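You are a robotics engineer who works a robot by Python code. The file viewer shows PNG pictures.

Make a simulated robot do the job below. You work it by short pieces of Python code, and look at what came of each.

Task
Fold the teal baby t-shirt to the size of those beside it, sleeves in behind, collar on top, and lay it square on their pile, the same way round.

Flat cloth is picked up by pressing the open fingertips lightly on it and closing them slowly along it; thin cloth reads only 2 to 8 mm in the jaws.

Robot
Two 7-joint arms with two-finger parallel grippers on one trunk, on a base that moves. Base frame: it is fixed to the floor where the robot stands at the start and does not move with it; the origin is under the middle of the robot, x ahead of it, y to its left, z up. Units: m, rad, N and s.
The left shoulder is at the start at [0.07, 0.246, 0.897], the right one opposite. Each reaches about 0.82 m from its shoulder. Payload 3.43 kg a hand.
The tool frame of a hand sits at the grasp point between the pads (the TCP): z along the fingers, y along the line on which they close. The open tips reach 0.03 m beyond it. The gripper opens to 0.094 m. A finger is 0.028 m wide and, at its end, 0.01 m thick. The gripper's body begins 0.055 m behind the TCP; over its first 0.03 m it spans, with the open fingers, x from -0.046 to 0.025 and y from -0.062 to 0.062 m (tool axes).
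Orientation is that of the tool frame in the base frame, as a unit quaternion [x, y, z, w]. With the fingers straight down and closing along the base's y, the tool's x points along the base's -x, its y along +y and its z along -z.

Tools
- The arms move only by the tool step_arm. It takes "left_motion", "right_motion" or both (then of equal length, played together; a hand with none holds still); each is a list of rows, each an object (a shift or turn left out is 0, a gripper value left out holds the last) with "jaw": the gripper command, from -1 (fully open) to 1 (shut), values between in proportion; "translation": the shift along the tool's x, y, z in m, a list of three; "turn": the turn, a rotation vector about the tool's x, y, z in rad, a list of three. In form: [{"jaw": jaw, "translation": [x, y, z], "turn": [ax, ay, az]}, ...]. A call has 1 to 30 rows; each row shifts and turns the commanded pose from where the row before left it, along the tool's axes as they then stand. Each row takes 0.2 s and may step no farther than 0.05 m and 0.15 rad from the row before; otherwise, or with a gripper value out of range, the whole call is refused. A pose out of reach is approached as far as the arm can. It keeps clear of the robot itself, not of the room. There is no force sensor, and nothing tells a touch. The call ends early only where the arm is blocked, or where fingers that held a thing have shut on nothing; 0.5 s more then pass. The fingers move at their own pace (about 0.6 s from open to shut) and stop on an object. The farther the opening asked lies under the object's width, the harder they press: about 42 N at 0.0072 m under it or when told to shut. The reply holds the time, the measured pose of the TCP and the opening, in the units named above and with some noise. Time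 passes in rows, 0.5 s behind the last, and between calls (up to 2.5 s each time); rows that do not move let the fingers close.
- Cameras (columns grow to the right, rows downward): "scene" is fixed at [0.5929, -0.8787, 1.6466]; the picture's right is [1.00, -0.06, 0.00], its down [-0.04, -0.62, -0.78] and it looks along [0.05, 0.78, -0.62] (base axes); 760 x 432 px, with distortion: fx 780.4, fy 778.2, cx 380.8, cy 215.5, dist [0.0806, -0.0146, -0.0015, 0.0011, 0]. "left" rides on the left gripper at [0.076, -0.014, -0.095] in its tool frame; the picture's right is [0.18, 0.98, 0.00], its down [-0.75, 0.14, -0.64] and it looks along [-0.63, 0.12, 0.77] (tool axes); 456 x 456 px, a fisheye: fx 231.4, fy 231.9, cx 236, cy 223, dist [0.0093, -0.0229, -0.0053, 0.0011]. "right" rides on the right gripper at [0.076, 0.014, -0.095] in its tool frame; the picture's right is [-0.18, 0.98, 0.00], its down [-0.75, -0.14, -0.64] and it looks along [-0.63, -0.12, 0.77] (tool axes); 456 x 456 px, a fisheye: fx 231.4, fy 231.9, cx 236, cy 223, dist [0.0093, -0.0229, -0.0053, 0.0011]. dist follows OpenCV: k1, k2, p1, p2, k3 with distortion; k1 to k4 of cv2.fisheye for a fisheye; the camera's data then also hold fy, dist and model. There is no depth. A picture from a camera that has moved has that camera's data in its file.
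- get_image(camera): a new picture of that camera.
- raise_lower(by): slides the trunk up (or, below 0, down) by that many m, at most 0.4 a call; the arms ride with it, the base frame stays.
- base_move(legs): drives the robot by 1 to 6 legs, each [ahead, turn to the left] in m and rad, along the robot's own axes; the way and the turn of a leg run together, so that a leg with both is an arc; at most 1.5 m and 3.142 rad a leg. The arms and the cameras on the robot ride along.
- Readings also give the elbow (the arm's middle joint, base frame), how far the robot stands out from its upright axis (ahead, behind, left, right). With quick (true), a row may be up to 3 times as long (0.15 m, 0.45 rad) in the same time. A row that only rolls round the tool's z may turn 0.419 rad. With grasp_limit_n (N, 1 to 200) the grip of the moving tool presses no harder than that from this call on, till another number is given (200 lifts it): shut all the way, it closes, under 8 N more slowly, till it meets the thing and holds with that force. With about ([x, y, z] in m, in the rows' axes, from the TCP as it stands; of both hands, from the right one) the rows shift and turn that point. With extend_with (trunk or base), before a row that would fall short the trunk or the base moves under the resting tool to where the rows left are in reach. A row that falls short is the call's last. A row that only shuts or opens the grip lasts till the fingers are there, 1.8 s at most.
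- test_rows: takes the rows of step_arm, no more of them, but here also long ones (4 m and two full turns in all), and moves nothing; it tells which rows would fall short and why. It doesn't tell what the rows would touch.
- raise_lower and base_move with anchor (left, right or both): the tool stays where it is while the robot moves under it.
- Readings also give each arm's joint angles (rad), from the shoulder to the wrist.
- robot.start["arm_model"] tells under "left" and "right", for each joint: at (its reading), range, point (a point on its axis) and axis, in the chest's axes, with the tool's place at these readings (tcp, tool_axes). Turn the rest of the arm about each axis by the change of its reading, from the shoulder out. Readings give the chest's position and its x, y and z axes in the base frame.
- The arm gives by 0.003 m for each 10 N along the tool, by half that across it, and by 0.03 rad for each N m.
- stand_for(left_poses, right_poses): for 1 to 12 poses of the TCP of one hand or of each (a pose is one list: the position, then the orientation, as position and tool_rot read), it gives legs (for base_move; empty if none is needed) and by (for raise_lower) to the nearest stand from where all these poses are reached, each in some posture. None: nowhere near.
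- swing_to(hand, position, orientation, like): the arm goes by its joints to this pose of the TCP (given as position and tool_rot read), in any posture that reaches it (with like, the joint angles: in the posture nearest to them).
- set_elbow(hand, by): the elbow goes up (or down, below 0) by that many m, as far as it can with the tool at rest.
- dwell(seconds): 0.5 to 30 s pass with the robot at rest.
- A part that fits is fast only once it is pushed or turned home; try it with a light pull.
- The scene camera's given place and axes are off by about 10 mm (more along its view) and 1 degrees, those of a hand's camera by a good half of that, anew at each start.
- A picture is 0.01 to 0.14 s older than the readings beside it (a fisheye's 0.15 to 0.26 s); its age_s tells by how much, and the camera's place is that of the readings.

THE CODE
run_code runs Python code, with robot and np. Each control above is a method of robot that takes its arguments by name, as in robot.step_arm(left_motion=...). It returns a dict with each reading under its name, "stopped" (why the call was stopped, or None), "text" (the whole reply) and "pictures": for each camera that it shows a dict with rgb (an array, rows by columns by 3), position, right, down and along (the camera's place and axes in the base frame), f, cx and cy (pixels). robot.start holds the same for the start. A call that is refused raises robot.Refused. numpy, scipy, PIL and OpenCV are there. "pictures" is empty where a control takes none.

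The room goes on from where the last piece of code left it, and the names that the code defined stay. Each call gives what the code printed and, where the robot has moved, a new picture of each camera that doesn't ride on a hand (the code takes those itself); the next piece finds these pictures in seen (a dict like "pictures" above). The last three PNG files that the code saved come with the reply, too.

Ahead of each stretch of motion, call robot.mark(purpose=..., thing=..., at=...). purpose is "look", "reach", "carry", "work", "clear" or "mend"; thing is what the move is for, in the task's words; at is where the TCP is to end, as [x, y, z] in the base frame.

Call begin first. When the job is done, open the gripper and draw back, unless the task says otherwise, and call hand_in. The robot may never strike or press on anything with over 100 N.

Request:
begin()

```text
The code runs in /workdir/runs/start0.
time_s: 0.0
left_position: [0.5371, 0.1337, 1.1]
left_tool_rot: [0.001, 1.0, 0.001, 0.003]
left_width: 0.0941
left_joint angles: [2.508, -0.065, 0.476, 0.492, 0.946, -2.759, 1.51]
left_elbow: [0.262, 0.214, 1.114]
right_position: [0.3883, -0.1711, 1.108]
right_tool_rot: [-0.001, 1.0, 0.0, 0.001]
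right_width: 0.0941
right_joint angles: [2.803, 0.538, 1.08, 1.396, 0.485, -2.632, 1.892]
right_elbow: [0.17, -0.372, 1.14]
trunk travel left (down, up): [-0.477, 0.363]
robot x, y, heading: [-0.0014, -0.0042, -0.001]
stands out: [0.58, 0.27, 0.31, 0.45]
chest position: [0.0001, -0.0001, 0.8974]
chest axes: [[1.0, 0.0, -0.0001], [0.0, 1.0, 0.0001], [0.0001, -0.0001, 1.0]]
at 0 s; pictures: scene
```

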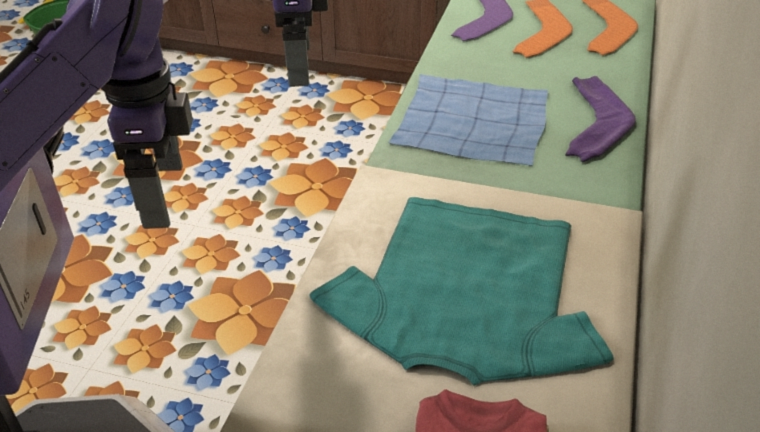

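```python
from PIL import Image
import cv2, json
print(robot.start.keys())
print(robot.start['arm_model'])
P={}
for c in ['scene','left','right']:
    r=robot.get_image(camera=c)
    p=r['pictures'][c]; P[c]=p
    print(c,{k:v for k,v in p.items() if k!='rgb'})
    im=Image.fromarray(p['rgb']); im.resize((im.width*2,im.height*2),Image.LANCZOS).save(c+'0.png')
```

```text
dict_keys(['stopped', 'text', 'time_s', 'left_position', 'left_tool_rot', 'left_width', 'left_joint angles', 'left_elbow', 'right_position', 'right_tool_rot', 'right_width', 'right_joint angles', 'right_elbow', 'trunk travel left (down, up)', 'robot x, y, heading', 'stands out', 'chest position', 'chest axes', 'pictures', 'arm_model'])
{'left': {'at': [2.50874, -0.0651, 0.4756, 0.49201, 0.94562, -2.76006, 1.50971], 'range': [[-1.15192, 2.96706], [-0.40143, 2.56563], [-2.56563, 2.56563], [0.03491, 2.51327], [-2.86234, 2.86234], [-2.86234, 2.86234], [-3.00197, 3.00197]], 'point': [[0.0699, 0.1771, 0.0001], [0.0699, 0.2463, 0.0001], [0.1211, 0.2407, 0.07], [0.2615, 0.214, 0.2168], [0.3425, 0.1958, 0.2905], [0.5359, 0.1336, 0.3928], [0.5362, 0.1337, 0.3378]], 'axis': [[0.0, -1.0, 0.0001], [-0.8064, 0.0, 0.5913], [-0.5901, 0.065, -0.8047], [0.4035, 0.8871, -0.2242], [-0.8505, 0.2732, -0.4496], [-0.8668, -0.0516, 0.4959], [-0.0049, -0.0012, 1.0]], 'slides': [False, False, False, False, False, False, False], 'tcp': [0.5368, 0.1339, 0.2028], 'tool_axes': [[-1.0, 0.0022, -0.0049], [0.0022, 1.0, 0.0012], [0.0049, 0.0012, -1.0]]}, 'right': {'at': [2.80317, 0.53739, 1.07966, 1.39644, 0.48433, -2.63248, 1.89141], 'range': [[-1.15192, 2.96706], [-0.40143, 2.56563], [-2.56563, 2.56563], [0.03491, 2.51327], [-2.86234, 2.86234], [-2.86234, 2.86234], [-3.00197, 3.00197]], 'point': [[0.0699, -0.177, 0.0001], [0.0699, -0.2462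, 0.0001], [0.0946, -0.2907, 0.0705], [0.1701, -0.372, 0.2427], [0.2433, -0.3205, 0.3084], [0.3878, -0.171, 0.4007], [0.3879, -0.171, 0.3457]], 'axis': [[0.0, -1.0, 0.0001], [0.9433, 0.0, -0.3319], [0.2851, -0.5119, 0.8104], [-0.7517, 0.4052, 0.5204], [0.6352, 0.6572, 0.4058], [0.8221, 0.2745, -0.4988], [0.0016, 0.0003, -1.0]], 'slides': [False, False, False, False, False, False, False], 'tcp': [0.3881, -0.171, 0.2107], 'tool_axes': [[-1.0, -0.0018, -0.0016], [-0.0018, 1.0, 0.0003], [0.0016, 0.0003, -1.0]]}}
scene {'position': array([ 0.5929, -0.8787,  1.6466]), 'right': array([ 0.998 , -0.0638,  0.    ]), 'down': array([-0.0396, -0.6194, -0.7841]), 'along': array([ 0.05  ,  0.7825, -0.6207]), 'f': 780.4, 'cx': 380.8, 'cy': 215.5, 'fy': 778.2, 'dist': array([ 0.0806, -0.0146, -0.0015,  0.0011,  0.    ]), 'model': 'radial', 'age_s': 0.096}
left {'position': array([0.4605, 0.1195, 1.1942]), 'right': array([-1.822e-01,  9.833e-01, -3.000e-04]), 'down': array([0.7512, 0.1393, 0.6452]), 'along': array([ 0.6344,  0.1173, -0.764 ]), 'f': 231.4, 'cx': 236.0, 'cy': 223.0, 'fy': 231.9, 'dist': array([ 0.0093, -0.0229, -0.0053,  0.0011]), 'model': 'fisheye', 'age_s': 0.21}
right {'position': array([ 0.3114, -0.1576,  1.202 ]), 'right': array([ 1.822e-01,  9.832e-01, -4.000e-04]), 'down': array([ 0.7534, -0.1393,  0.6426]), 'along': array([ 0.6318, -0.1175, -0.7662]), 'f': 231.4, 'cx': 236.0, 'cy': 223.0, 'fy': 231.9, 'dist': array([ 0.0093, -0.0229, -0.0053,  0.0011]), 'model': 'fisheye', 'age_s': 0.178}
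at 0 s; pictures: scene0.png, left0.png, right0.png
```

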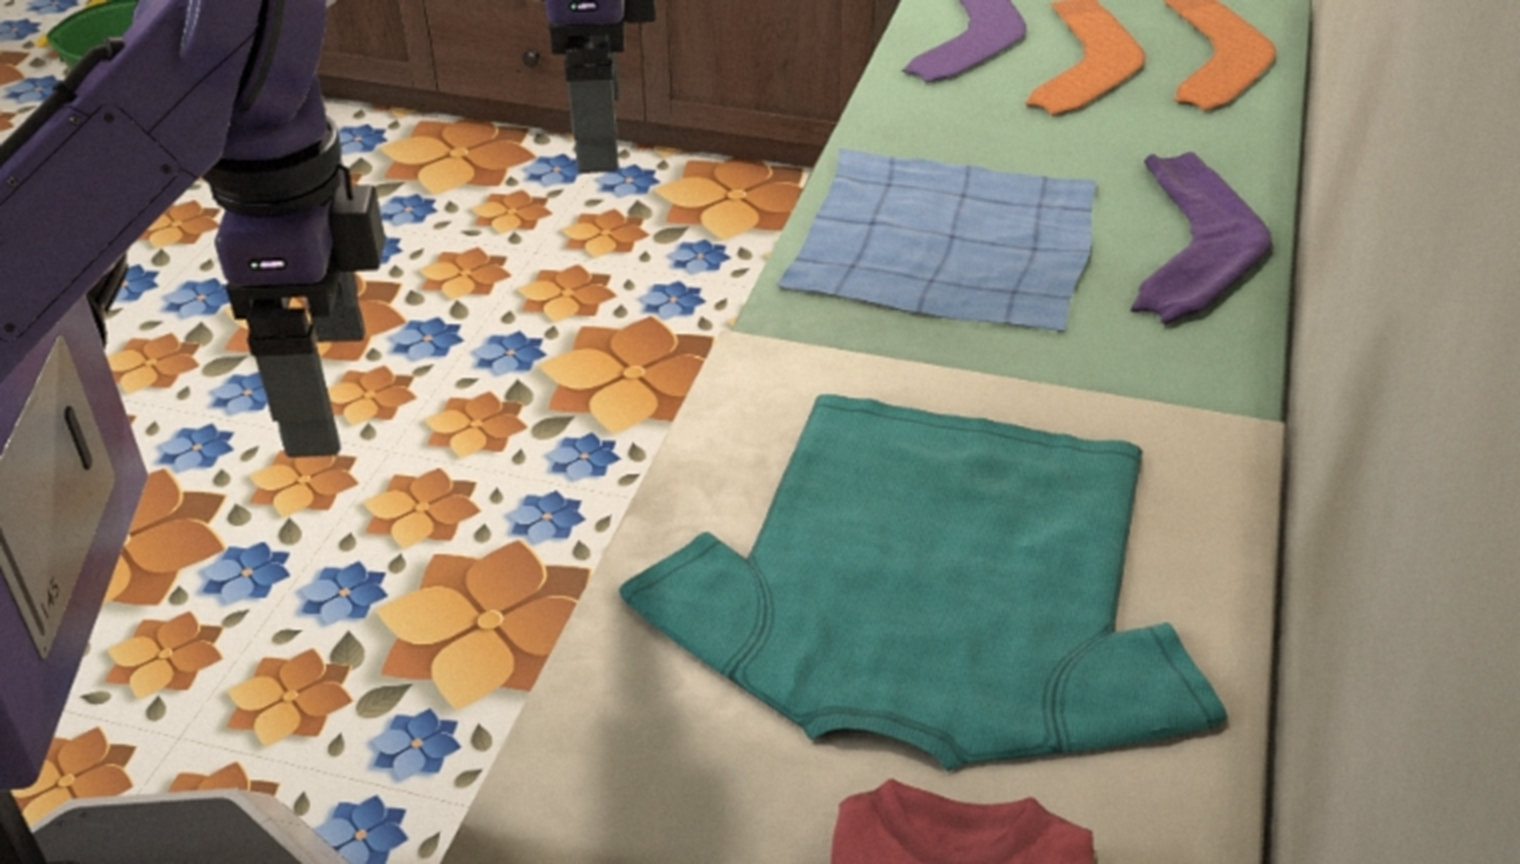

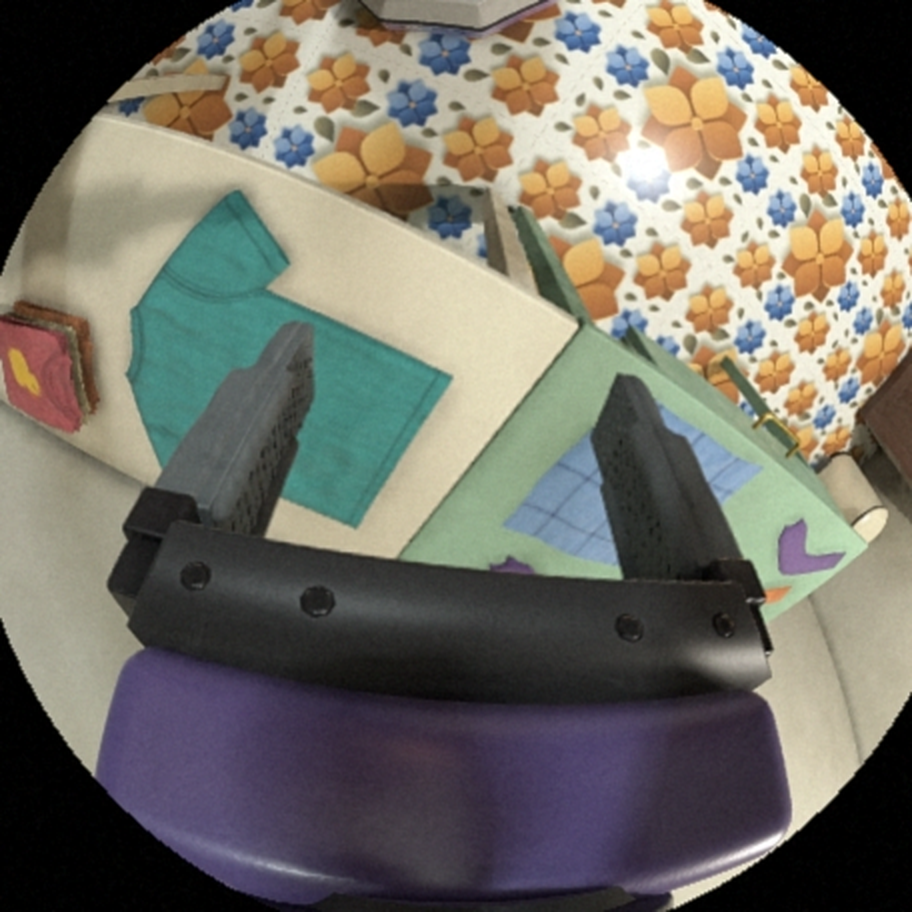

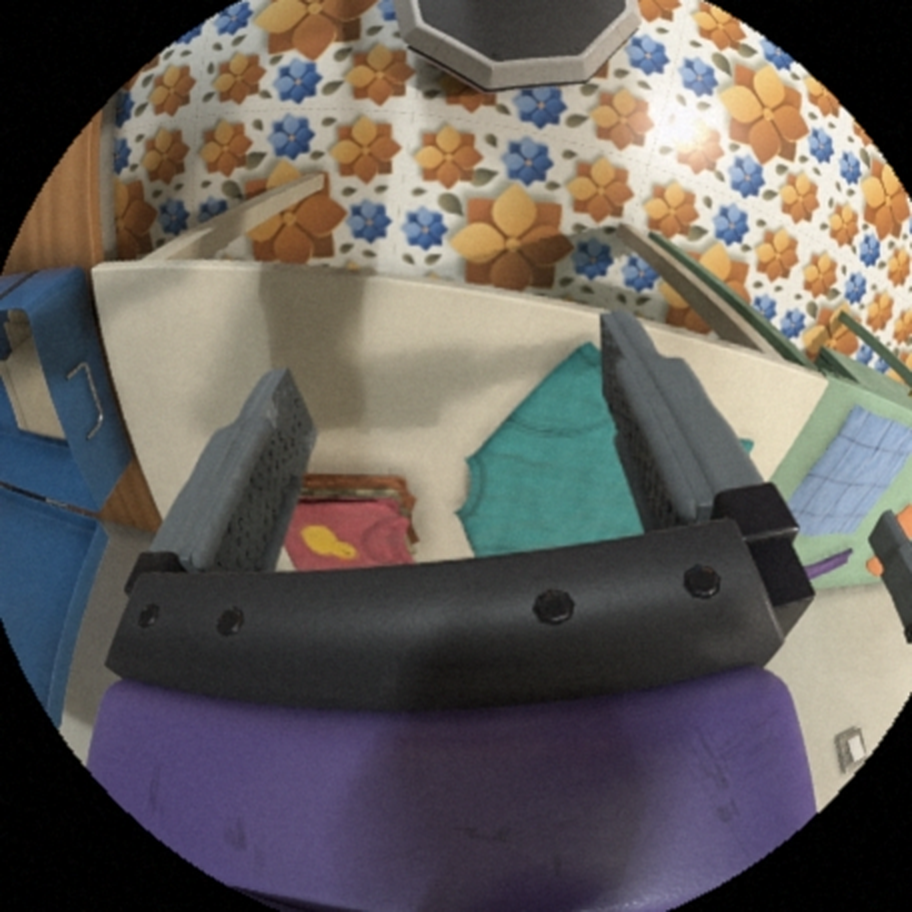

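```python
def ray(p,u,v):
    K=np.array([[p['f'],0,p['cx']],[0,p['fy'],p['cy']],[0,0,1.]])
    pt=np.array([[[u,v]]],float)
    if p['model']=='fisheye':
        xd=(u-p['cx'])/p['f']; yd=(v-p['cy'])/p['fy']; td=np.hypot(xd,yd); k=p['dist']; t=td
        for i in range(30):
            t-= (t*(1+k[0]*t**2+k[1]*t**4+k[2]*t**6+k[3]*t**8)-td)/(1+3*k[0]*t**2+5*k[1]*t**4+7*k[2]*t**6+9*k[3]*t**8)
        s=np.sin(t)/max(td,1e-9); d=np.array([xd*s,yd*s,np.cos(t)])
    else:
        n=cv2.undistortPoints(pt,K,np.array(p['dist']))[0,0]; d=np.array([n[0],n[1],1.])
    w=d[0]*np.array(p['right'])+d[1]*np.array(p['down'])+d[2]*np.array(p['along'])
    return np.array(p['position']),w/np.linalg.norm(w)
def proj(p,X):
    X=np.atleast_2d(X)-p['position']
    x=X@p['right'];y=X@p['down'];z=X@p['along'];k=p['dist']
    if p['model']=='fisheye':
        r=np.hypot(x,y);t=np.arctan2(r,z);td=t*(1+k[0]*t**2+k[1]*t**4+k[2]*t**6+k[3]*t**8)
        a=x/np.maximum(r,1e-9)*td;b=y/np.maximum(r,1e-9)*td
    else:
        x=x/z;y=y/z;r2=x*x+y*y;g=1+k[0]*r2+k[1]*r2**2+k[4]*r2**3
        a=x*g+2*k[2]*x*y+k[3]*(r2+2*x*x);b=y*g+k[2]*(r2+2*y*y)+2*k[3]*x*y
    return np.stack([a*p['f']+p['cx'],b*p['fy']+p['cy']],1)
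def onz(p,u,v,z):
    o,d=ray(p,u,v);return o+d*(z-o[2])/d[2]
def tri(obs):
    A=np.zeros((3,3));b=np.zeros(3);R=[]
    for p,u,v in obs:
        o,d=ray(p,u,v);M=np.eye(3)-np.outer(d,d);A+=M;b+=M@o;R.append((o,M))
    X=np.linalg.solve(A,b)
    return X,[round(float(np.linalg.norm(M@(X-o))),4) for o,M in R]
S,L,Rr=P['scene'],P['left'],P['right']
h=lambda p,u,v:(p,(u+.5)/2-.5,(v+.5)/2-.5)
F={'hem near':[h(S,818,396),h(L,453,376)],
'hem far':[h(S,1141,446),h(L,357,528)],
'sleeve near top':[h(S,620,592),h(L,238,189),h(Rr,590,342)],
'sleeve near low':[h(S,707,533),h(L,290,262)],
'armpit near':[h(S,750,558),h(L,267,288)],
'collar near':[h(S,811,739),h(L,131,310),h(Rr,468,459)],
'collar far':[h(S,953,770),h(L,127,376),h(Rr,457,514)],
'table corner':[h(S,722,329),h(L,582,321),h(Rr,826,377)],
'blue':[h(S,779,287),h(Rr,857,405)],
'blue far':[h(S,1063,331),h(L,503,526)],
}
for k,o in F.items():
    X,e=tri(o);print(k,X.round(4),e)
def crop(p,box,s,name):
    im=Image.fromarray(p['rgb']).crop(box); im.resize((im.width*s,im.height*s),Image.BICUBIC).save(name)
crop(L,(0,130,80,240),9,'a.png');crop(Rr,(120,210,260,300),8,'b.png');crop(S,(380,330,580,432),6,'c.png')
```

```text
hem near [0.6899 0.1473 0.8538] [0.0192, 0.0192]
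hem far [0.9414 0.0652 0.8431] [0.0248, 0.0248]
sleeve near top [ 0.5298 -0.0666  0.8345] [0.022, 0.0067, 0.0243]
sleeve near low [ 0.5966 -0.0028  0.8508] [0.0114, 0.0114]
armpit near [ 0.6263 -0.0264  0.8436] [0.0132, 0.0132]
collar near [ 0.6551 -0.2066  0.8275] [0.0229, 0.0071, 0.0226]
collar far [ 0.7446 -0.2378  0.8245] [0.0247, 0.0084, 0.0225]
table corner [0.6137 0.2432 0.833 ] [0.0365, 0.0087, 0.0311]
blue [0.6806 0.3404 0.8161] [0.0298, 0.0298]
blue far [0.9224 0.2519 0.825 ] [0.0254, 0.0254]
at 0 s; pictures: a.png, b.png, c.png
```

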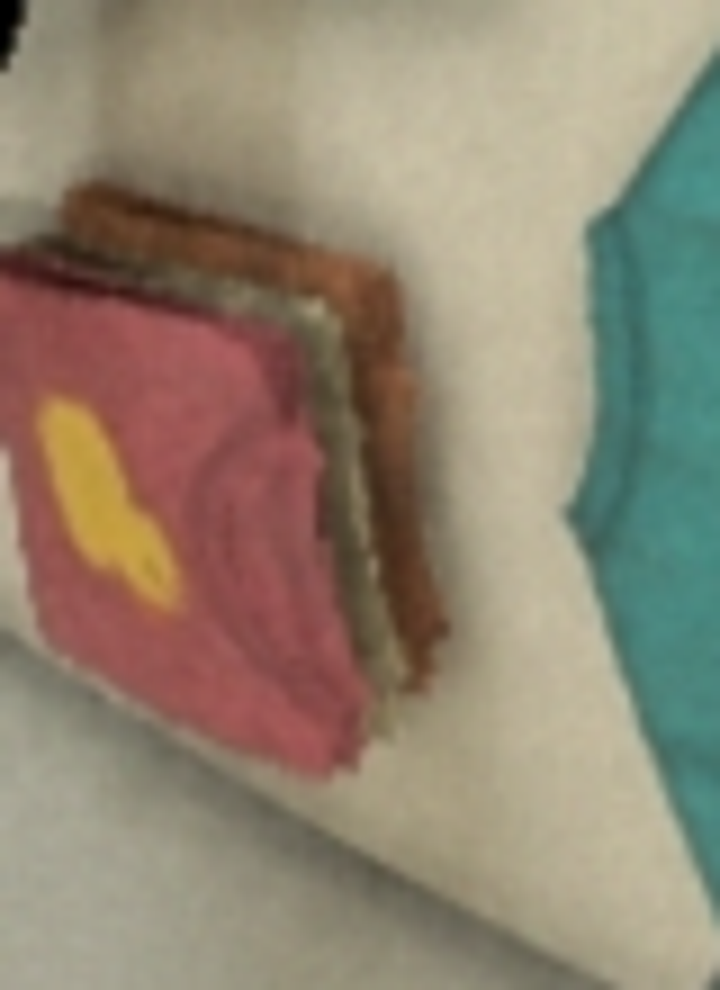

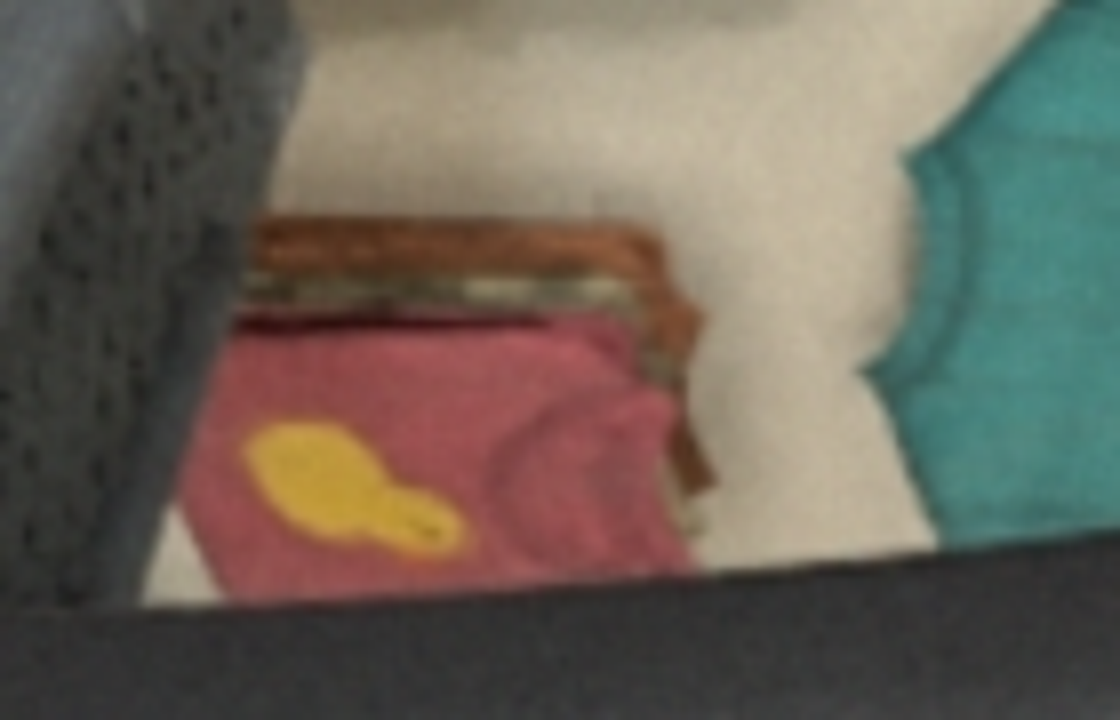

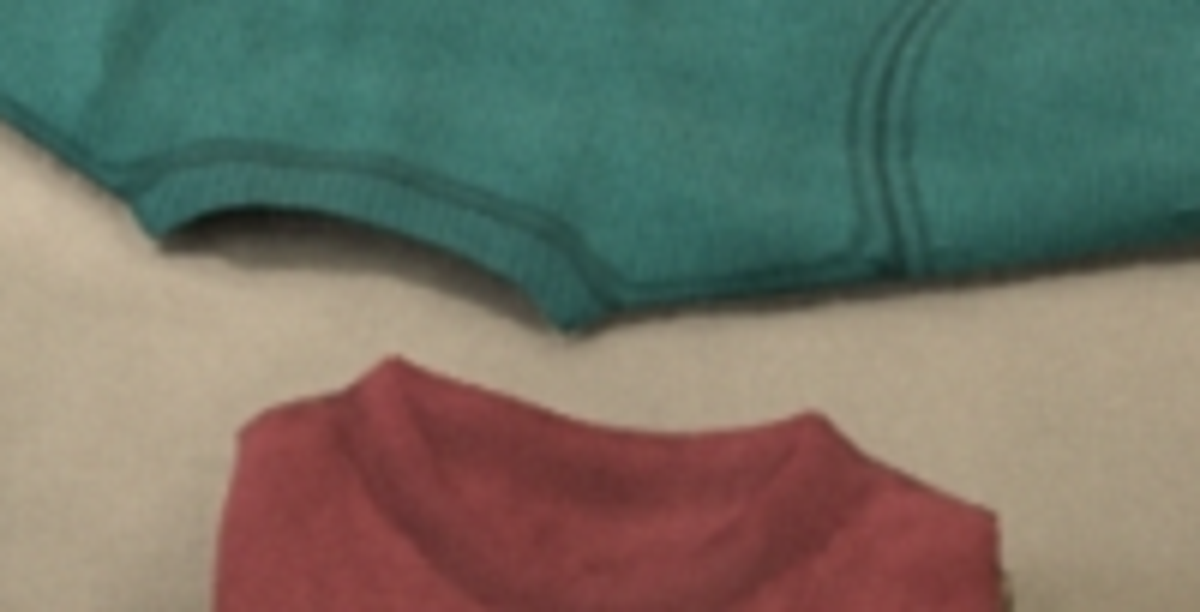

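```python
def avg(c,n=6):
    ps=[robot.get_image(camera=c)['pictures'][c] for i in range(n)]
    p=dict(ps[-1]); p['rgb']=np.mean([q['rgb'] for q in ps],0).round().astype(np.uint8)
    for k in ['position','right','down','along']: p[k]=np.mean([q[k] for q in ps],0)
    return p
S,L,Rr=avg('scene'),avg('left'),avg('right')
from PIL import ImageDraw
def crop(p,box,s,name,pts=None,grid=10,gam=1.0):
    a=p['rgb']
    if gam!=1: a=(255*(a/255.)**gam).astype(np.uint8)
    im=Image.fromarray(a).crop(box); im=im.resize((im.width*s,im.height*s),Image.BICUBIC)
    d=ImageDraw.Draw(im)
    if grid:
        for u in range((box[0]//grid+1)*grid,box[2],grid):
            x=(u-box[0]+.5)*s; d.line([x,0,x,6],fill='yellow'); d.text((x-8,7),str(u),fill='yellow')
        for v in range((box[1]//grid+1)*grid,box[3],grid):
            y=(v-box[1]+.5)*s; d.line([0,y,6,y],fill='yellow'); d.text((8,y-5),str(v),fill='yellow')
    if pts is not None:
        for u,v in proj(p,np.array(pts)):
            x=(u-box[0]+.5)*s;y=(v-box[1]+.5)*s; d.ellipse([x-3,y-3,x+3,y+3],outline='red')
    im.save(name)
from scipy.spatial.transform import Rotation as Rot
def tips(pos,q,w):
    R=Rot.from_quat(q).as_matrix()
    return np.array([np.array(pos)+R@np.array([x,s*(w/2+t),0.03]) for s in(-1,1) for t in (0,.01) for x in(-.014,.014)])
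st=robot.start
TL=tips(st['left_position'],st['left_tool_rot'],.094);TR=tips(st['right_position'],st['right_tool_rot'],.094)
crop(S,(100,0,340,250),5,'a.png',np.vstack([TL,TR]),20,.6)
crop(L,(100,130,380,280),5,'b.png',TL,20,.7)
crop(Rr,(100,130,380,280),5,'c.png',TR,20,.7)
```

```text
at 0 s; pictures: a.png, b.png, c.png
```

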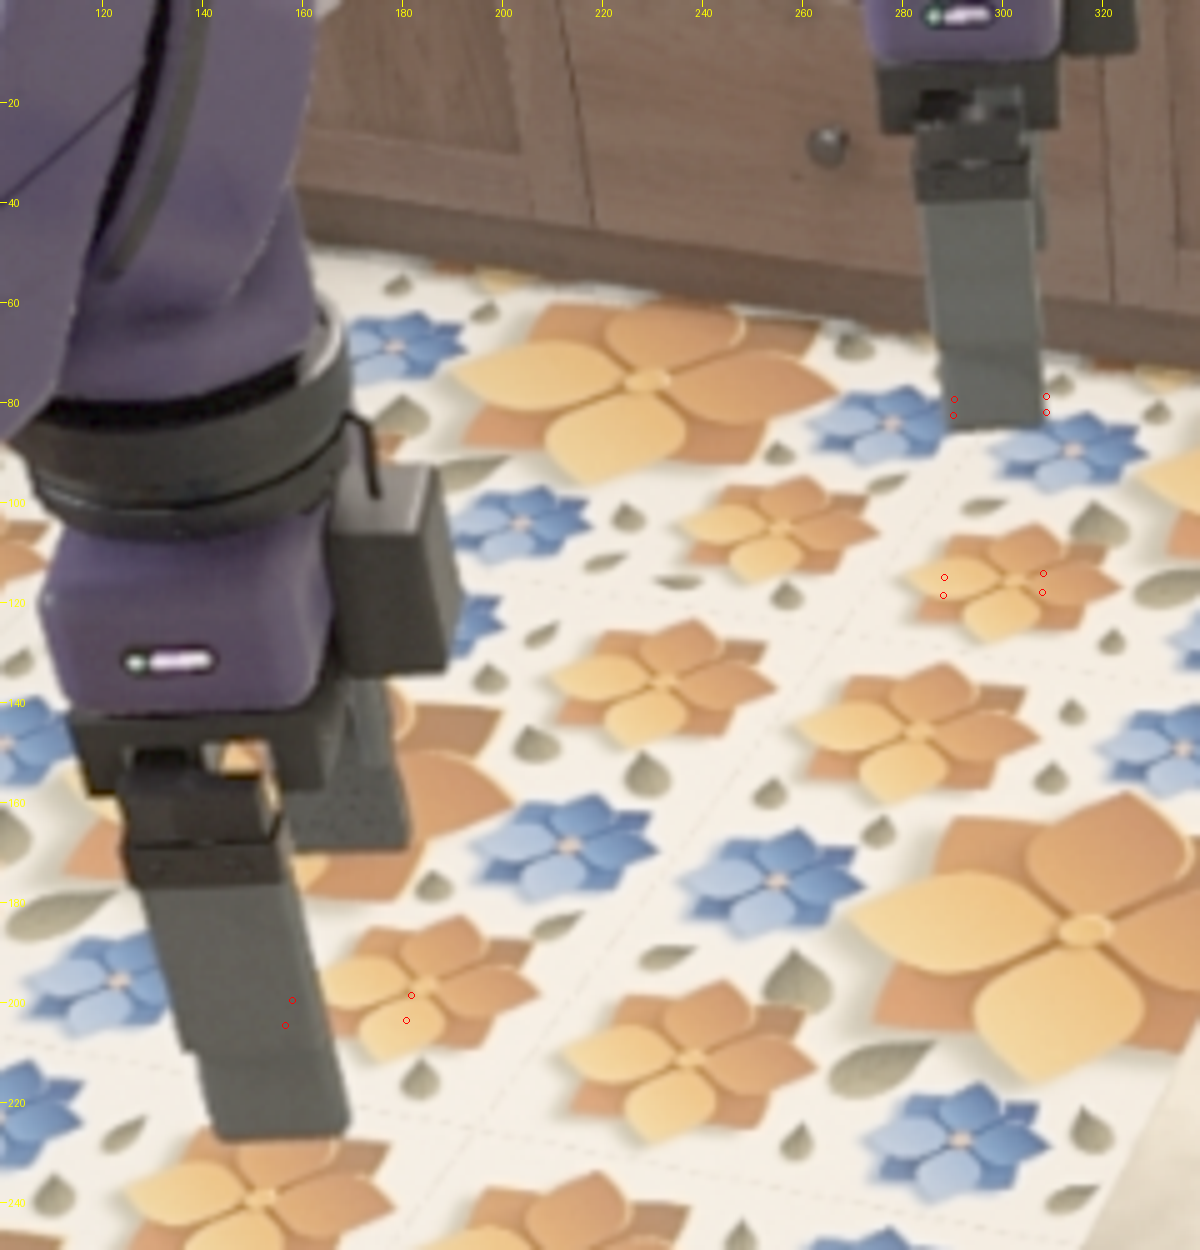

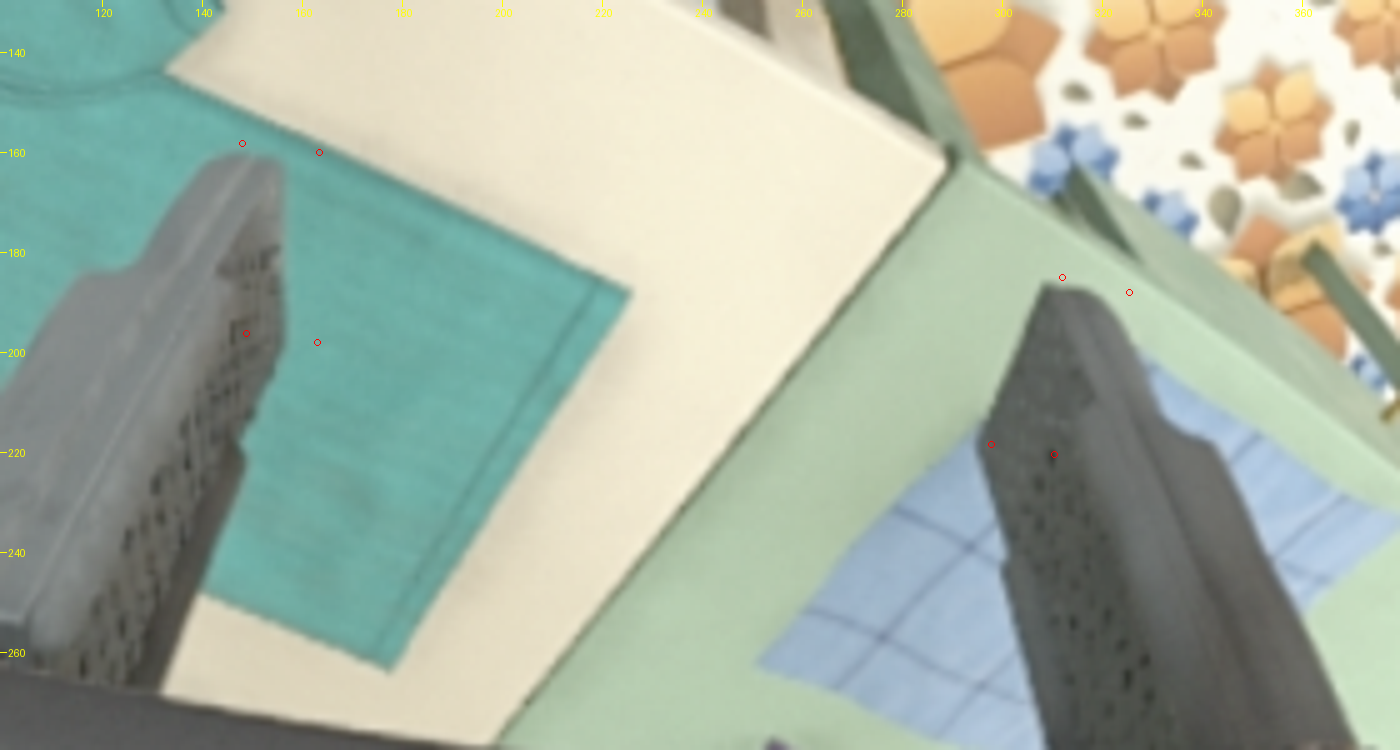

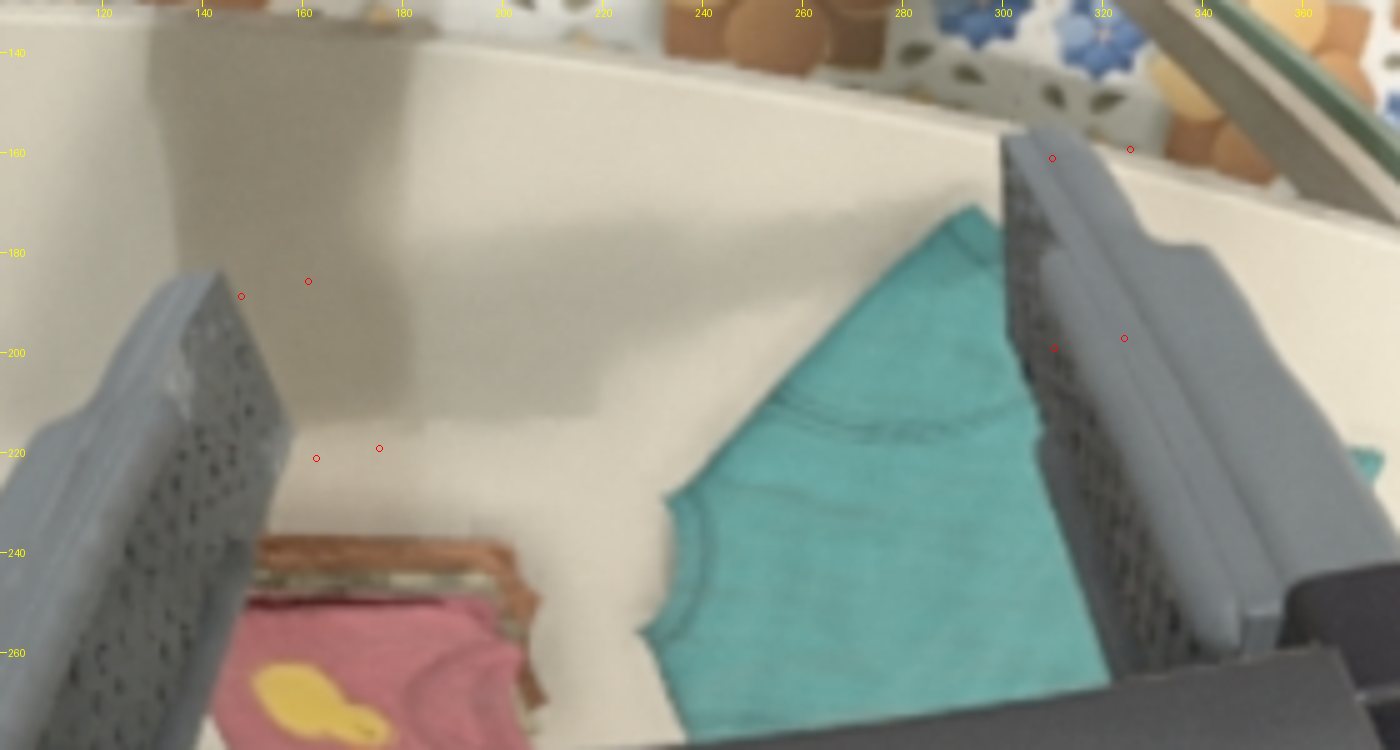

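```python
from scipy.optimize import least_squares
def adj(p,d):
    # d: shift (3) and turn (3) in the camera's own axes
    q=dict(p);M=np.stack([p['right'],p['down'],p['along']],1)
    U,_,Vt=np.linalg.svd(M);M=U@Vt
    q['position']=p['position']+M@d[:3];M2=M@Rot.from_rotvec(d[3:6]).as_matrix()
    q['right'],q['down'],q['along']=M2.T;return q
def tp(pos,q,x,y): return np.array(pos)+Rot.from_quat(q).as_matrix()@np.array([x,y,.03])
lp,lq,rp,rq=st['left_position'],st['left_tool_rot'],st['right_position'],st['right_tool_rot']
known=[('S',tp(rp,rq,.0135,-.055),(142.3,227)),('S',tp(rp,rq,-.0135,-.055),(168.5,226.5)),('S',tp(rp,rq,-.0135,.047),(181,169)),
('S',tp(lp,lq,.0135,-.055),(289,85.3)),('S',tp(lp,lq,-.0135,-.055),(308,84.8)),
('L',tp(lp,lq,.0135,-.047),(155.5,162)),('L',tp(lp,lq,-.0135,-.047),(156,199)),('L',tp(lp,lq,.0135,.047),(308,186.3)),('L',tp(lp,lq,-.0135,.047),(295,217)),
('R',tp(rp,rq,.0135,-.047),(143.3,183.5)),('R',tp(rp,rq,-.0135,-.047),(157.8,216)),('R',tp(rp,rq,.0135,.047),(299.7,156.5)),('R',tp(rp,rq,-.0135,.047),(301,196))]
H=lambda u,v:((u+.5)/2-.5,(v+.5)/2-.5)
feat={'hem near':dict(S=H(818,396),L=(226,187.5),R=(376,219.8)),
'hem far':dict(S=H(1141,446),L=(177.5,263.7)),
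'sleeve near top':dict(S=H(620,592),L=H(238,189),R=(294,170.3)),
'sleeve near low':dict(S=H(707,533),L=H(290,262)),
'armpit near':dict(S=H(750,558),L=(132.3,143.7)),
'collar near':dict(S=(406,370),L=(64.7,155),R=(232.5,229.3)),
'collar far':dict(S=(474.5,385.3),L=(62.3,186.8),R=(227.3,255.7)),
'table corner':dict(S=H(722,329),L=(289.5,162),R=H(826,377)),
'blue':dict(S=H(779,287),R=H(857,405)),
'blue far':dict(S=H(1063,331),L=(250.8,262)),
'redcollar near':dict(S=(445.5,389),L=(35.3,180.5),R=(204.3,261)),
}
floor={}
cams0=dict(S=S,L=L,R=Rr)
def BA(feat,floor):
    names=list(feat);fn=list(floor)
    X0=[tri([(cams0[c],*uv) for c,uv in feat[n].items()])[0] for n in names]
    Y0=[np.mean([onz(cams0[c],*uv,0)[:2] for c,uv in floor[n].items()],0) for n in fn]
    def res(x):
        cs={c:adj(cams0[c],x[6*i:6*i+6]) for i,c in enumerate('SLR')};r=[]
        r+=list(x[:6]/np.array([.01,.01,.02,.02,.02,.02]));r+=list(x[6:12]/np.array([.005]*3+[.01]*3));r+=list(x[12:18]/np.array([.005]*3+[.01]*3))
        for c,X,uv in known:r+=list((proj(cs[c],X)[0]-uv)/1.2)
        for i,n in enumerate(names):
            for c,uv in feat[n].items():r+=list((proj(cs[c],x[18+3*i:21+3*i])[0]-uv)/.8)
        o=18+3*len(names)
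        for i,n in enumerate(fn):
            for c,uv in floor[n].items():r+=list((proj(cs[c],np.r_[x[o+2*i:o+2*i+2],0])[0]-uv)/.6)
        return np.array(r)
    s=least_squares(res,np.r_[np.zeros(18),np.ravel(X0),np.ravel(Y0)],loss='soft_l1')
    print(s.x[:18].reshape(3,6).round(4),s.cost,len(s.fun)); print(s.fun[18:].round(1))
    for i,n in enumerate(names):print(n,s.x[18+3*i:21+3*i].round(4))
    return dict(zip('SLR',s.x[:18].reshape(3,6)))
D=BA(feat,floor)
def ortho(p,z,xr,yr,res=.001):
    # picture: up = +x, left = +y
    xs=np.arange(xr[1],xr[0],-res);ys=np.arange(yr[1],yr[0],-res)
    Y,X=np.meshgrid(ys,xs);uv=proj(p,np.stack([X.ravel(),Y.ravel(),np.full(X.size,z)],1)).astype(np.float32)
    return cv2.remap(p['rgb'],uv[:,0].reshape(X.shape),uv[:,1].reshape(X.shape),cv2.INTER_CUBIC)
ims=[ortho(adj(cams0[c],D[c]),0,(0,1.),(-.4,1.6),.003) for c in 'SLR']
Image.fromarray(np.vstack(ims)).save('a.png')
```

```text
[[ 0.0026  0.0115  0.0023 -0.0314 -0.0041  0.0033]
 [ 0.0035 -0.0021  0.0028 -0.0081  0.0007  0.0008]
 [ 0.0072  0.0004  0.0084 -0.0034  0.0135 -0.0006]] 13.477900247133526 100
[ 0.5  0.2 -0.1 -0.4 -0.4  0.9 -0.1 -0.6  0.1 -0.8  0.4 -0.4  0.3 -0.4
 -0.1 -0.1 -0.7  1.6  0.  -0.1  0.7  0.9 -0.2 -0.2 -0.3 -0.3 -0.2  0.4
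 -0.   0.3  0.4  0.1 -0.3  0.4  0.2  1.1  0.4 -0.1 -0.3 -0.2  0.1 -0.3
  0.3 -0.1 -0.1 -0.4 -0.4  0.2  0.1  0.6  0.2 -0.2  0.1 -0.3 -0.2 -0.
  0.  -0.1  0.3 -0.1 -0.4  0.1 -0.1  0.9  0.1 -0.3  1.4  1.4  0.1 -0.8
 -2.2 -0.6  0.1 -0.2 -0.1 -0.3 -0.2  0.2 -0.3  0.3  0.6  0. ]
hem near [0.7032 0.1481 0.7997]
hem far [0.9564 0.0561 0.8072]
sleeve near top [ 0.5369 -0.0711  0.7989]
sleeve near low [ 0.6033 -0.0162  0.8026]
armpit near [ 0.6341 -0.0427  0.7992]
collar near [ 0.6668 -0.2176  0.7982]
collar far [ 0.7545 -0.2481  0.7976]
table corner [0.626  0.2582 0.7928]
blue [0.684  0.3408 0.7818]
blue far [0.9386 0.2533 0.7794]
redcollar near [ 0.7082 -0.2903  0.8483]
at 0 s; pictures: a.png
```

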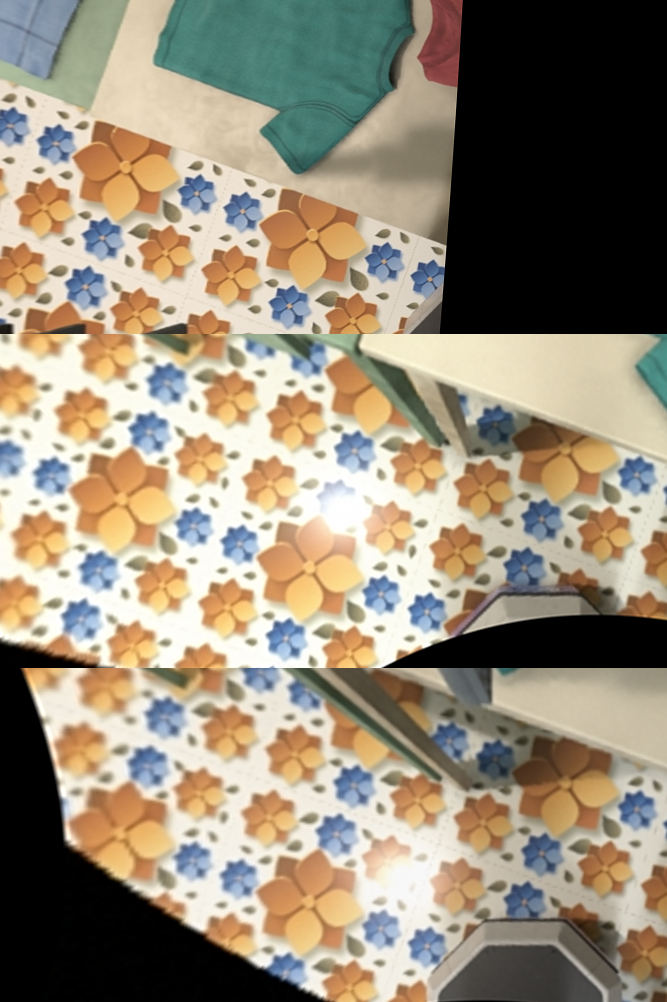

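```python
res=.003;xr=(0,1.);yr=(-.4,1.6)
cs={c:adj(cams0[c],D[c]) for c in 'SLR'}
O={c:ortho(cs[c],0,xr,yr,res).astype(np.float32) for c in 'SLR'}
cand=[(122,164,'SR'),(193,192,'SR'),(239,211,'SR'),(309,234,'SR'),(98,237,'S'),(163,253,'S'),(381,261,'SR'),(286,305,'SR'),(52,142,'S'),(228,274,'S'),(40,206,'S'),(455,217,'R'),(541,186,'R'),(604,202,'R'),(483,155,'R'),(270,150,'R'),(201,125,'R'),(353,117,'R')]
floor={}
w=20
for (u,v,oth) in cand:
    T=cv2.GaussianBlur(O['L'],(0,0),1)[v-w:v+w+1,u-w:u+w+1]
    def W(u,v): return np.array([xr[1]-v*res,yr[1]-u*res,0])
    e={'L':proj(cs['L'],W(u,v))[0]}
    for c in oth:
        m=9;A=cv2.GaussianBlur(O[c],(0,0),1)[v-w-m:v+w+m+1,u-w-m:u+w+m+1]
        if A.shape[0]<2*(w+m)+1: continue
        C=cv2.matchTemplate(A,T,cv2.TM_CCOEFF_NORMED);j,i=np.unravel_index(C.argmax(),C.shape)
        if C.max()<.85 or min(i,j)==0 or max(i,j)==2*m: continue
        di=.5*(C[j,i-1]-C[j,i+1])/(C[j,i-1]-2*C[j,i]+C[j,i+1]);dj=.5*(C[j-1,i]-C[j+1,i])/(C[j-1,i]-2*C[j,i]+C[j+1,i])
        e[c]=proj(cs[c],W(u+i+di-m,v+j+dj-m))[0]
        print(u,v,c,round(i+di-m,1),round(j+dj-m,1),C.max().round(2))
    if len(e)>1: floor[(u,v)]=e
D=BA(feat,floor)
cs={c:adj(cams0[c],D[c]) for c in 'SLR'}
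def top(p,z,name,xr=(.42,1.05),yr=(-.62,.28),res=.0008,pts=None):
    im=Image.fromarray(ortho(p,z,xr,yr,res));d=ImageDraw.Draw(im)
    for x in np.arange(np.ceil(xr[0]*20)/20,xr[1],.05):
        v=(xr[1]-x)/res;d.text((2,v-5),'%.2f'%x,fill='yellow')
        for y in np.arange(np.ceil(yr[0]*20)/20,yr[1],.05):
            u=(yr[1]-y)/res;d.line([u-2,v,u+2,v],fill='yellow');d.line([u,v-2,u,v+2],fill='yellow')
    for y in np.arange(np.ceil(yr[0]*20)/20,yr[1],.05):d.text(((yr[1]-y)/res-12,2),'%.2f'%y,fill='yellow')
    im.save(name)
top(cs['S'],.798,'a.png');top(cs['L'],.798,'b.png');top(cs['R'],.798,'c.png')
```

```text
122 164 S 3.7 1.6 0.97
122 164 R -1.6 0.2 0.98
193 192 S 3.3 1.4 0.98
193 192 R -1.1 0.3 0.99
239 211 S 3.2 1.3 0.99
239 211 R -0.7 0.3 0.99
309 234 S 3.0 1.3 0.9
309 234 R -0.4 0.3 0.93
98 237 S 4.1 1.7 0.98
163 253 S 3.8 1.5 0.98
381 261 S 2.9 1.3 0.99
381 261 R -0.2 0.7 0.98
52 142 S 4.1 1.7 0.98
228 274 S 3.5 1.4 0.97
40 206 S 4.5 1.7 0.96
541 186 R 0.1 0.3 1.0
604 202 R 0.2 0.4 0.99
483 155 R -0.1 0.3 0.98
270 150 R -0.5 0.2 0.97
201 125 R -1.2 0.2 0.99
353 117 R -0.7 0.5 0.98
[[ 0.0001  0.0154  0.0068 -0.028  -0.0027  0.0059]
 [ 0.0036 -0.0016  0.0025 -0.0052  0.0001  0.0004]
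 [ 0.0075  0.0006  0.0083 -0.0022  0.0123 -0.0021]] 14.695736021586182 174
[ 0.4  0.1 -0.1 -0.5 -0.4  0.7 -0.1 -0.8  0.2 -1.   0.6 -0.4  0.4 -0.5
 -0.2 -0.2 -0.8  1.6  0.  -0.2  0.6  0.8 -0.3 -0.2 -0.4 -0.3 -0.4  0.7
  0.   0.4  0.7  0.4 -0.3  0.4  0.2  1.1  0.2  0.2 -0.3 -0.1  0.5 -0.2
  0.2 -0.1 -0.  -0.2 -0.4  0.2  0.1  0.7  0.3 -0.2 -0.  -0.5 -0.1 -0.
  0.2 -0.2  0.1 -0.4 -0.4 -0.  -0.3  1.5  0.1 -0.   1.7  1.7  0.1 -0.7
 -1.4 -0.5  0.  -0.  -0.  -0.   0.1  0.1 -0.5 -0.1  0.5 -0.1  0.1  0.
  0.  -0.1 -0.3 -0.   0.   0.  -0.  -0.  -0.2  0.   0.  -0.   0.  -0.
 -0.1 -0.  -0.  -0.1  0.1 -0.  -0.  -0.2  0.  -0.1  0.  -0.  -0.  -0.1
  0.  -0.1 -0.1 -0.2  0.1 -0.   0.1  0.   0.   0.1 -0.   0.  -0.  -0.1
  0.  -0.1 -0.   0.  -0.  -0.  -0.1  0.   0.1 -0.1 -0.1  0.1  0.1 -0.1
 -0.   0.1  0.  -0.1  0.   0.  -0.  -0.   0.1  0.  -0.2 -0.   0.1 -0.1
 -0.1  0.1]
hem near [0.7022 0.1478 0.8001]
hem far [0.9545 0.0559 0.8073]
sleeve near top [ 0.5359 -0.0712  0.8002]
sleeve near low [ 0.6023 -0.0162  0.8037]
armpit near [ 0.6329 -0.0428  0.8003]
collar near [ 0.6651 -0.2175  0.7994]
collar far [ 0.7523 -0.2479  0.7987]
table corner [0.6255 0.2579 0.7929]
blue [0.684  0.344  0.7805]
blue far [0.9372 0.253  0.7797]
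redcollar near [ 0.7061 -0.2901  0.8493]
at 0 s; pictures: a.png, b.png, c.png
```

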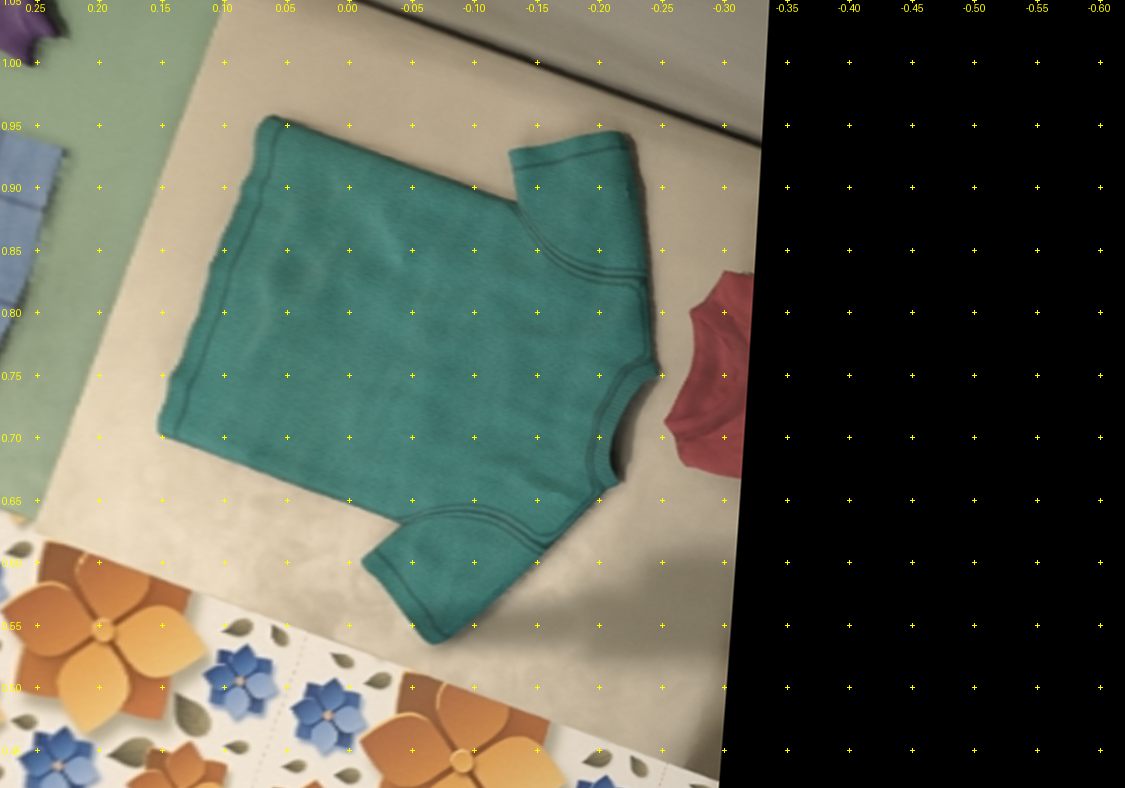

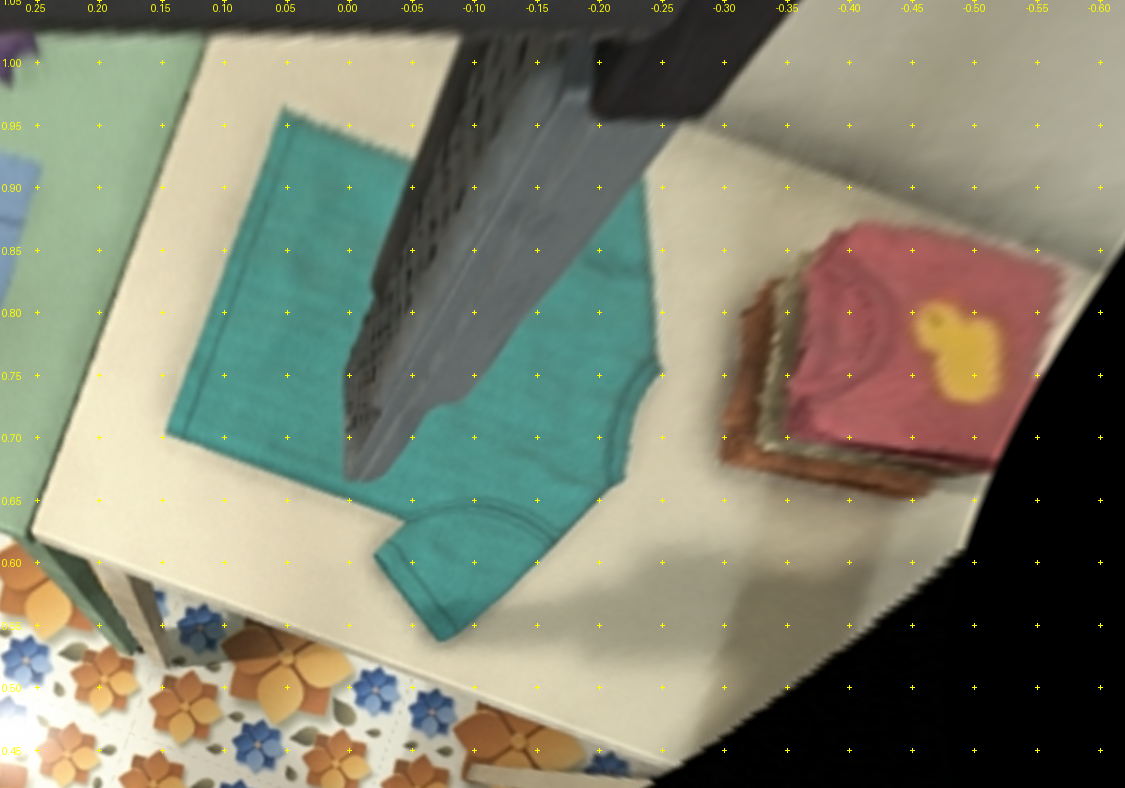

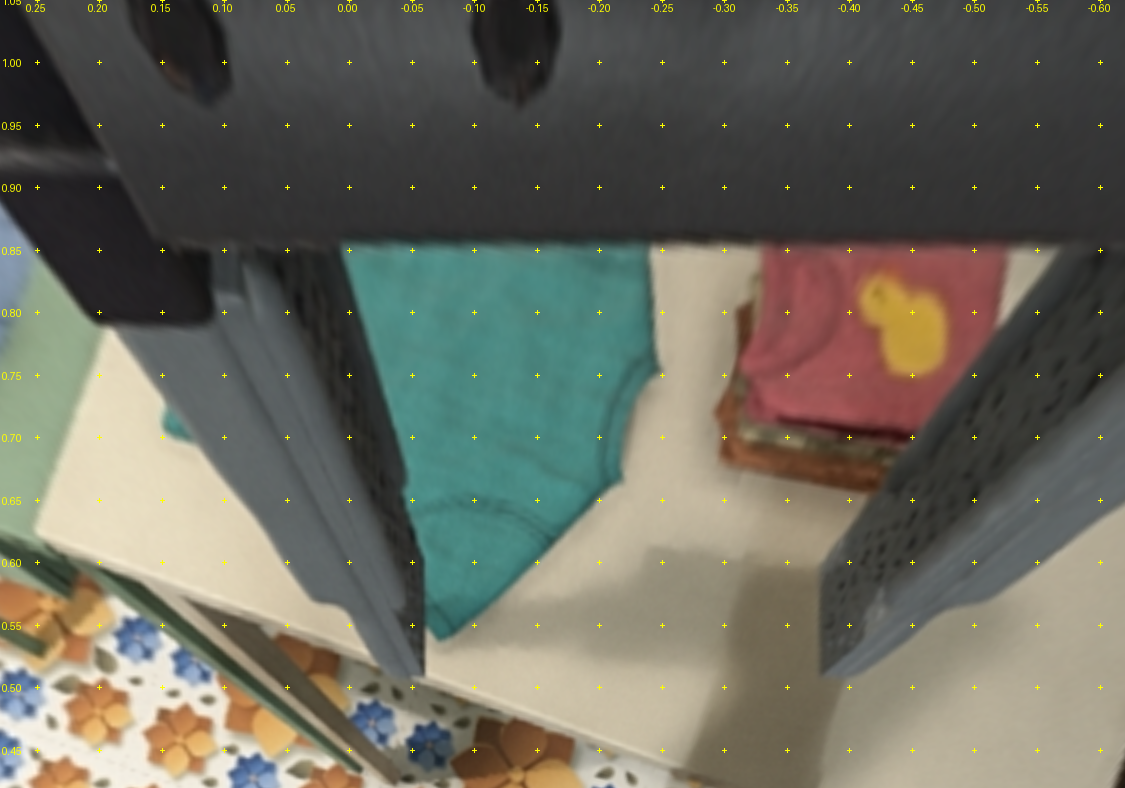

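```python
for c in 'SLR':
    ims=[]
    top(cs[c],.849,c+'p.png',xr=(.6,.88),yr=(-.55,-.22),res=.0005)
Image.fromarray(np.hstack([np.array(Image.open(c+'p.png')) for c in 'SLR'])).save('a.png')
```

```text
at 0 s; pictures: Lp.png, Rp.png, a.png
```

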